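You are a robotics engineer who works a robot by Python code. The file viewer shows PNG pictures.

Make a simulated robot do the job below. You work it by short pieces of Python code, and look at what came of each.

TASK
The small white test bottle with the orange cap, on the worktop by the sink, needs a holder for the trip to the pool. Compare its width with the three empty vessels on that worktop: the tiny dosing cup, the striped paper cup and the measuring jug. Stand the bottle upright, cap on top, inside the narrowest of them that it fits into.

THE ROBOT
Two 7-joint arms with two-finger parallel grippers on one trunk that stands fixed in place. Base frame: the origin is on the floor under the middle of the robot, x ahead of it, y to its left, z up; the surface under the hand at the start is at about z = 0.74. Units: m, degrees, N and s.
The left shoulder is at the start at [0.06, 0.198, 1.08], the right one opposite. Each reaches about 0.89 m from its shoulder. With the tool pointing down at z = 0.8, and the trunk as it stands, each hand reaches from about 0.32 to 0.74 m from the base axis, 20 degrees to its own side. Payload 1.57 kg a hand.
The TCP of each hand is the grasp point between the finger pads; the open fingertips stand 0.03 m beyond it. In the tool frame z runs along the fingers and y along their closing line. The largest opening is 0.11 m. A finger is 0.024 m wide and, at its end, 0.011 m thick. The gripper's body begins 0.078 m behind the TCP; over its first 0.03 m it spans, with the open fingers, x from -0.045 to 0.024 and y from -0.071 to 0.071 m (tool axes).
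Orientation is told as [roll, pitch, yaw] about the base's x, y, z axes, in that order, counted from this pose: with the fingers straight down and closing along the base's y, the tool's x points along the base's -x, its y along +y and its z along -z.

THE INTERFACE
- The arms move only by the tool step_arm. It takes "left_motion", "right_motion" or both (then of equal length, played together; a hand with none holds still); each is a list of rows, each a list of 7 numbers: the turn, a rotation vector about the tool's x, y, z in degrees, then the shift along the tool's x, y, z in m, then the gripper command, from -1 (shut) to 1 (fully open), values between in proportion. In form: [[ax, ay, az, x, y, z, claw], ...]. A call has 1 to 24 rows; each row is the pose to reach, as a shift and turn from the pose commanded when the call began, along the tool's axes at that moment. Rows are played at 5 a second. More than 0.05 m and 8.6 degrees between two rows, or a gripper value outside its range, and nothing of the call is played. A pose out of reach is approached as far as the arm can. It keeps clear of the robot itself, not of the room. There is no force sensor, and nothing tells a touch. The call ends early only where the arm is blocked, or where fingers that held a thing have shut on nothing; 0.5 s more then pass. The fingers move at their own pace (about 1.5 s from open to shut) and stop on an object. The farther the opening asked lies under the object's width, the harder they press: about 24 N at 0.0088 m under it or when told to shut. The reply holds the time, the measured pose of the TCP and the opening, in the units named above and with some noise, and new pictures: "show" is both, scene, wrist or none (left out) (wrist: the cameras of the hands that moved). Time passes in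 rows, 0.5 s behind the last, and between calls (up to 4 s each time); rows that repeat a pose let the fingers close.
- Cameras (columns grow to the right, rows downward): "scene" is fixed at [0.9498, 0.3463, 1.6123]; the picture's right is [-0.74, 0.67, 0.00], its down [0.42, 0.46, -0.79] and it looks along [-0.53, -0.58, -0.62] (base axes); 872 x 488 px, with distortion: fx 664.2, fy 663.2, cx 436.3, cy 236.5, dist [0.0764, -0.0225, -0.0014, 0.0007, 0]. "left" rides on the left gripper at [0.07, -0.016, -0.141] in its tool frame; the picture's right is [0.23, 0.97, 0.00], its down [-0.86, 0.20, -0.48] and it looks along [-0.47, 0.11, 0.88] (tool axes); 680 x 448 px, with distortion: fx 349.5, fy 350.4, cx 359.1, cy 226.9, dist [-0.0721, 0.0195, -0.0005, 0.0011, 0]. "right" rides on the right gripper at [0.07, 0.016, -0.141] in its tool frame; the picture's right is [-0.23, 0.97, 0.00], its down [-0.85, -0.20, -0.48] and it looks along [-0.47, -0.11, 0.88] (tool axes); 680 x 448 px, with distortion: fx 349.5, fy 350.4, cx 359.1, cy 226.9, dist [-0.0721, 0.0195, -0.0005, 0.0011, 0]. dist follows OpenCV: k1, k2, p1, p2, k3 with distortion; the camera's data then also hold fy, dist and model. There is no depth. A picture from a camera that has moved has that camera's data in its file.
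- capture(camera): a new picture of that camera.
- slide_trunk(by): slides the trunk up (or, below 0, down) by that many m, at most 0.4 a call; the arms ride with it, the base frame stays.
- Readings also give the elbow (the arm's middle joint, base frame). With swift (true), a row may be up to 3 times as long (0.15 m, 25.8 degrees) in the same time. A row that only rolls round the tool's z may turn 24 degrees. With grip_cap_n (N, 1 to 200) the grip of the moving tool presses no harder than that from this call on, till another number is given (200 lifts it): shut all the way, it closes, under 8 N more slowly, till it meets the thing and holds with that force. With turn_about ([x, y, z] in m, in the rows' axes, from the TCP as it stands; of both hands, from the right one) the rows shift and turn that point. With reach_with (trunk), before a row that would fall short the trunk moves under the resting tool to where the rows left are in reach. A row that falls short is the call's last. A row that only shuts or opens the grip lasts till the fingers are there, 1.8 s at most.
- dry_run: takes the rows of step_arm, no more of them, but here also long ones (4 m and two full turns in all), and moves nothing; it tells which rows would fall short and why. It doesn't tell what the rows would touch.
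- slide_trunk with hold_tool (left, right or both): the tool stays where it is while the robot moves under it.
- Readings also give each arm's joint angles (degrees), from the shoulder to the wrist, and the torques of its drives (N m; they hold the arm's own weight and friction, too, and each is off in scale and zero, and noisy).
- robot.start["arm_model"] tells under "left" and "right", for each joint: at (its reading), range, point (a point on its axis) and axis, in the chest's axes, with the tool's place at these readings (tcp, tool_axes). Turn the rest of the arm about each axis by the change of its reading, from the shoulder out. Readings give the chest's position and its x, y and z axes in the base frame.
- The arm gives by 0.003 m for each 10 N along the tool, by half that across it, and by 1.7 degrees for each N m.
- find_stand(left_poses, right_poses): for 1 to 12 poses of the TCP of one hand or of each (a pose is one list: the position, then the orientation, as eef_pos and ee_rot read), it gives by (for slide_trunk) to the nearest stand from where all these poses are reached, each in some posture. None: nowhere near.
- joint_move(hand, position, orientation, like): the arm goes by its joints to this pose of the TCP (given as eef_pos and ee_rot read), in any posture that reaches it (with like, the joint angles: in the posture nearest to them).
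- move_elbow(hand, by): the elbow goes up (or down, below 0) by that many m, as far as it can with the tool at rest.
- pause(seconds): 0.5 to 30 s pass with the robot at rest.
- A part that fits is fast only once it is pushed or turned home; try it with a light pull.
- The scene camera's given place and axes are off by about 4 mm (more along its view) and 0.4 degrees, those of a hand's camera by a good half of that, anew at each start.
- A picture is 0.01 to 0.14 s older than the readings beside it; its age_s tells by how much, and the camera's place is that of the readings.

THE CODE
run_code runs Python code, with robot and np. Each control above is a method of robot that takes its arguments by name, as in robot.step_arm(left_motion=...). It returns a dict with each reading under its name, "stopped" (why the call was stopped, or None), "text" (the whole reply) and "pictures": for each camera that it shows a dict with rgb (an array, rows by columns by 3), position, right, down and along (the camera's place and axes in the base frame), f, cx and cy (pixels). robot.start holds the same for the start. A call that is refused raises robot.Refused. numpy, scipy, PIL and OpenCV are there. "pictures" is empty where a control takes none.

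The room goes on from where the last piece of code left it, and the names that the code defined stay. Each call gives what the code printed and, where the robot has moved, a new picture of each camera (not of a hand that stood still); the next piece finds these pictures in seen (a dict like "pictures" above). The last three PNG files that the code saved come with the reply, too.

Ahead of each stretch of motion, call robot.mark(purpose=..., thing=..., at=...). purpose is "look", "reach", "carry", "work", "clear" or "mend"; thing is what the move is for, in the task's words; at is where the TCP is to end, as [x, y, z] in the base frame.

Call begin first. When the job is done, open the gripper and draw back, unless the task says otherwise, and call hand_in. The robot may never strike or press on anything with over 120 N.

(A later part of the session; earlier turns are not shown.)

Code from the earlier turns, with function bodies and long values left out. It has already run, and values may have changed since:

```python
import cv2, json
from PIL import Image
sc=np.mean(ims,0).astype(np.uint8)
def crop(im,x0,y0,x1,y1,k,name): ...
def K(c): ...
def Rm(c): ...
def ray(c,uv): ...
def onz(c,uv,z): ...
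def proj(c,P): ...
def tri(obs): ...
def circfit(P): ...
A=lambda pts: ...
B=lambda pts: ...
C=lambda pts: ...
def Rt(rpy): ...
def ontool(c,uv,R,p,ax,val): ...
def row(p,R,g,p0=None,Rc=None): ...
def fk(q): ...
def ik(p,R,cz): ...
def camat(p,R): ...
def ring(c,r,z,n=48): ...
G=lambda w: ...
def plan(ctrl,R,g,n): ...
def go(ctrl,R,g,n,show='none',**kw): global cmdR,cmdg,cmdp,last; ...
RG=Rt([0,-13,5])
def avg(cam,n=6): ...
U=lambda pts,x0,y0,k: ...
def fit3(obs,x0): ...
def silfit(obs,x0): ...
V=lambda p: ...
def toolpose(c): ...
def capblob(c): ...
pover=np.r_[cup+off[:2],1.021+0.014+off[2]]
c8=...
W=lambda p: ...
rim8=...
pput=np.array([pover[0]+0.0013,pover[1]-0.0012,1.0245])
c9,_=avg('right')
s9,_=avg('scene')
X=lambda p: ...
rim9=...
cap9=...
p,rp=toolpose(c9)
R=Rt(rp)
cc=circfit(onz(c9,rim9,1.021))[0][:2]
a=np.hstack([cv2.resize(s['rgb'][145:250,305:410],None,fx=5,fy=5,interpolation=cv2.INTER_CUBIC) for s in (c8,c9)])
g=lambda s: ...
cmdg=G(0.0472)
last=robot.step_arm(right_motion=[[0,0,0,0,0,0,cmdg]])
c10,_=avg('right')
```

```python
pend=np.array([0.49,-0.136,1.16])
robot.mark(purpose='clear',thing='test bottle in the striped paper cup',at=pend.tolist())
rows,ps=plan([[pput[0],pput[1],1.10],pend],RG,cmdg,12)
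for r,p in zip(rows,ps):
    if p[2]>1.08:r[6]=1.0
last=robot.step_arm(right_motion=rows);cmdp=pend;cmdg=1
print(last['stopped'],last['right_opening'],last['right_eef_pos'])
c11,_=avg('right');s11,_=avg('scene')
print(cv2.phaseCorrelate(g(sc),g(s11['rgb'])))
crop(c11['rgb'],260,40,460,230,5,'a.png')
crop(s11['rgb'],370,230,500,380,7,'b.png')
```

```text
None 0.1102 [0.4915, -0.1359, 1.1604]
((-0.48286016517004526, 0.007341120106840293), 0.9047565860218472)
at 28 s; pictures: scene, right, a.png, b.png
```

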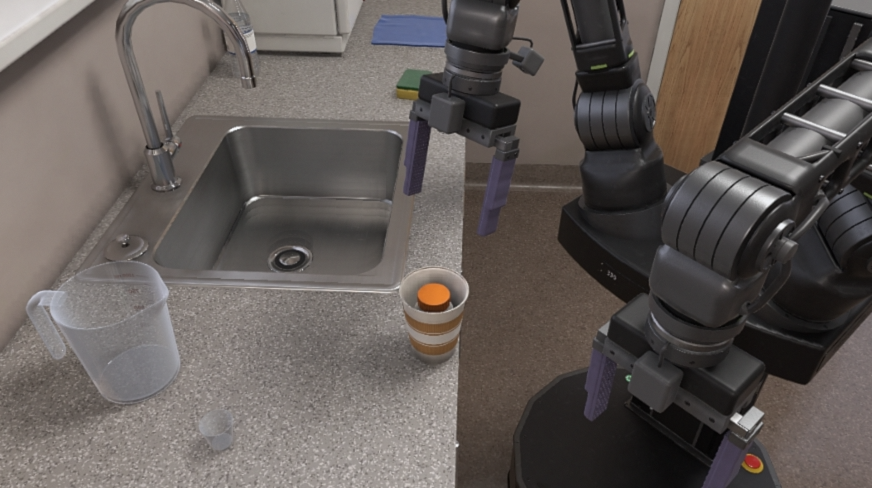

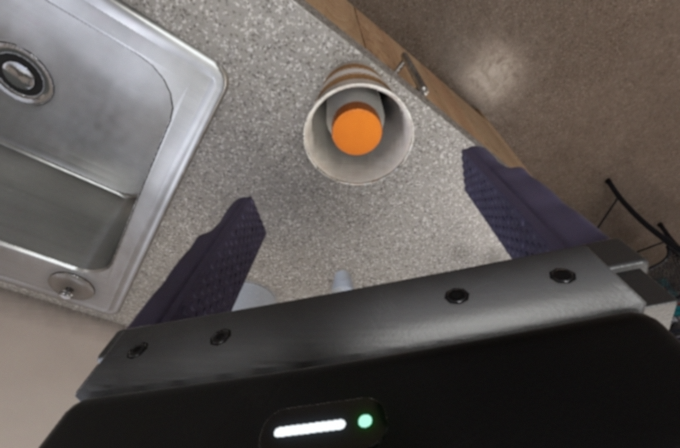

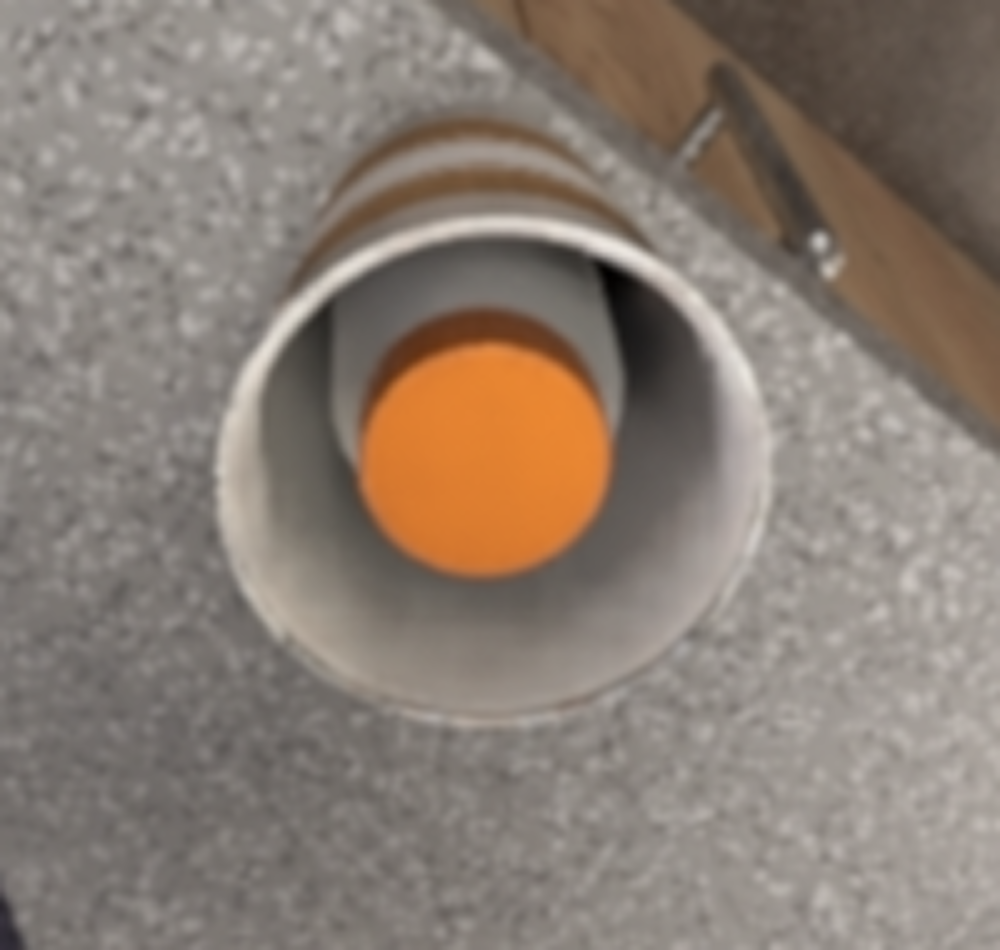

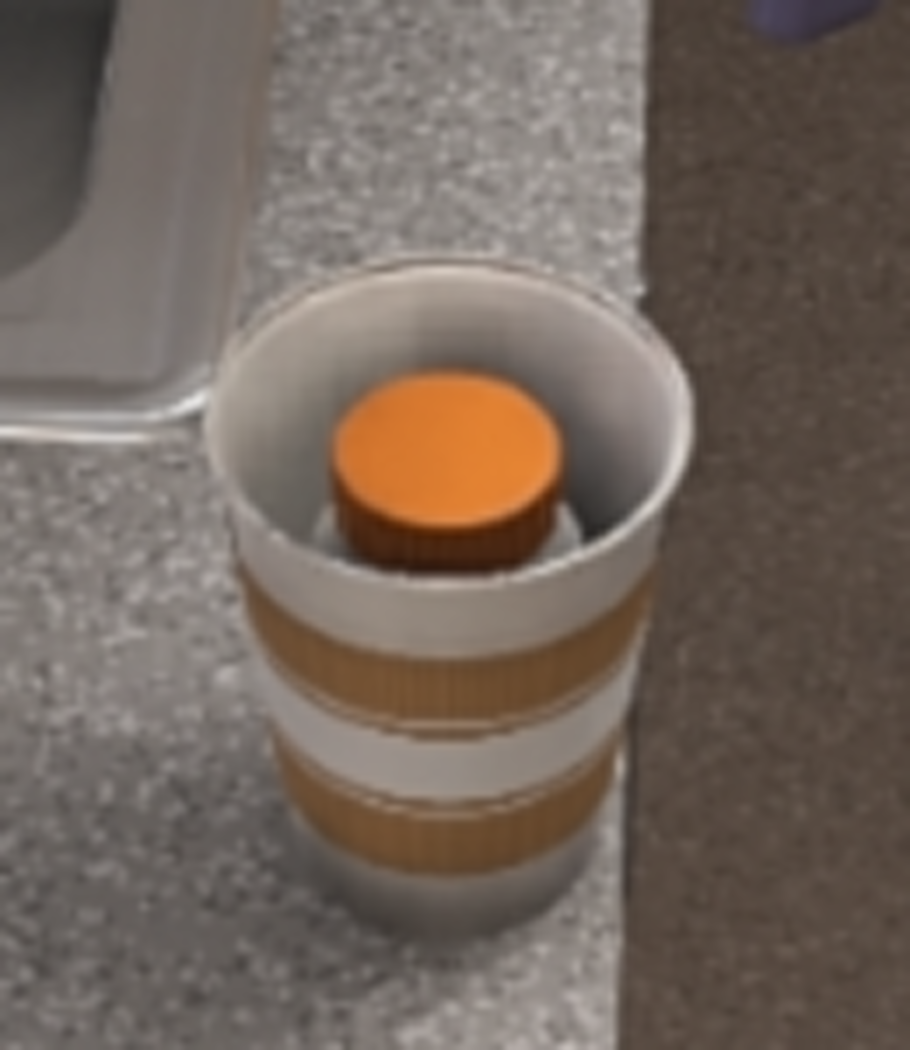

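Request:
hand_in()

```text
Handed in.
```

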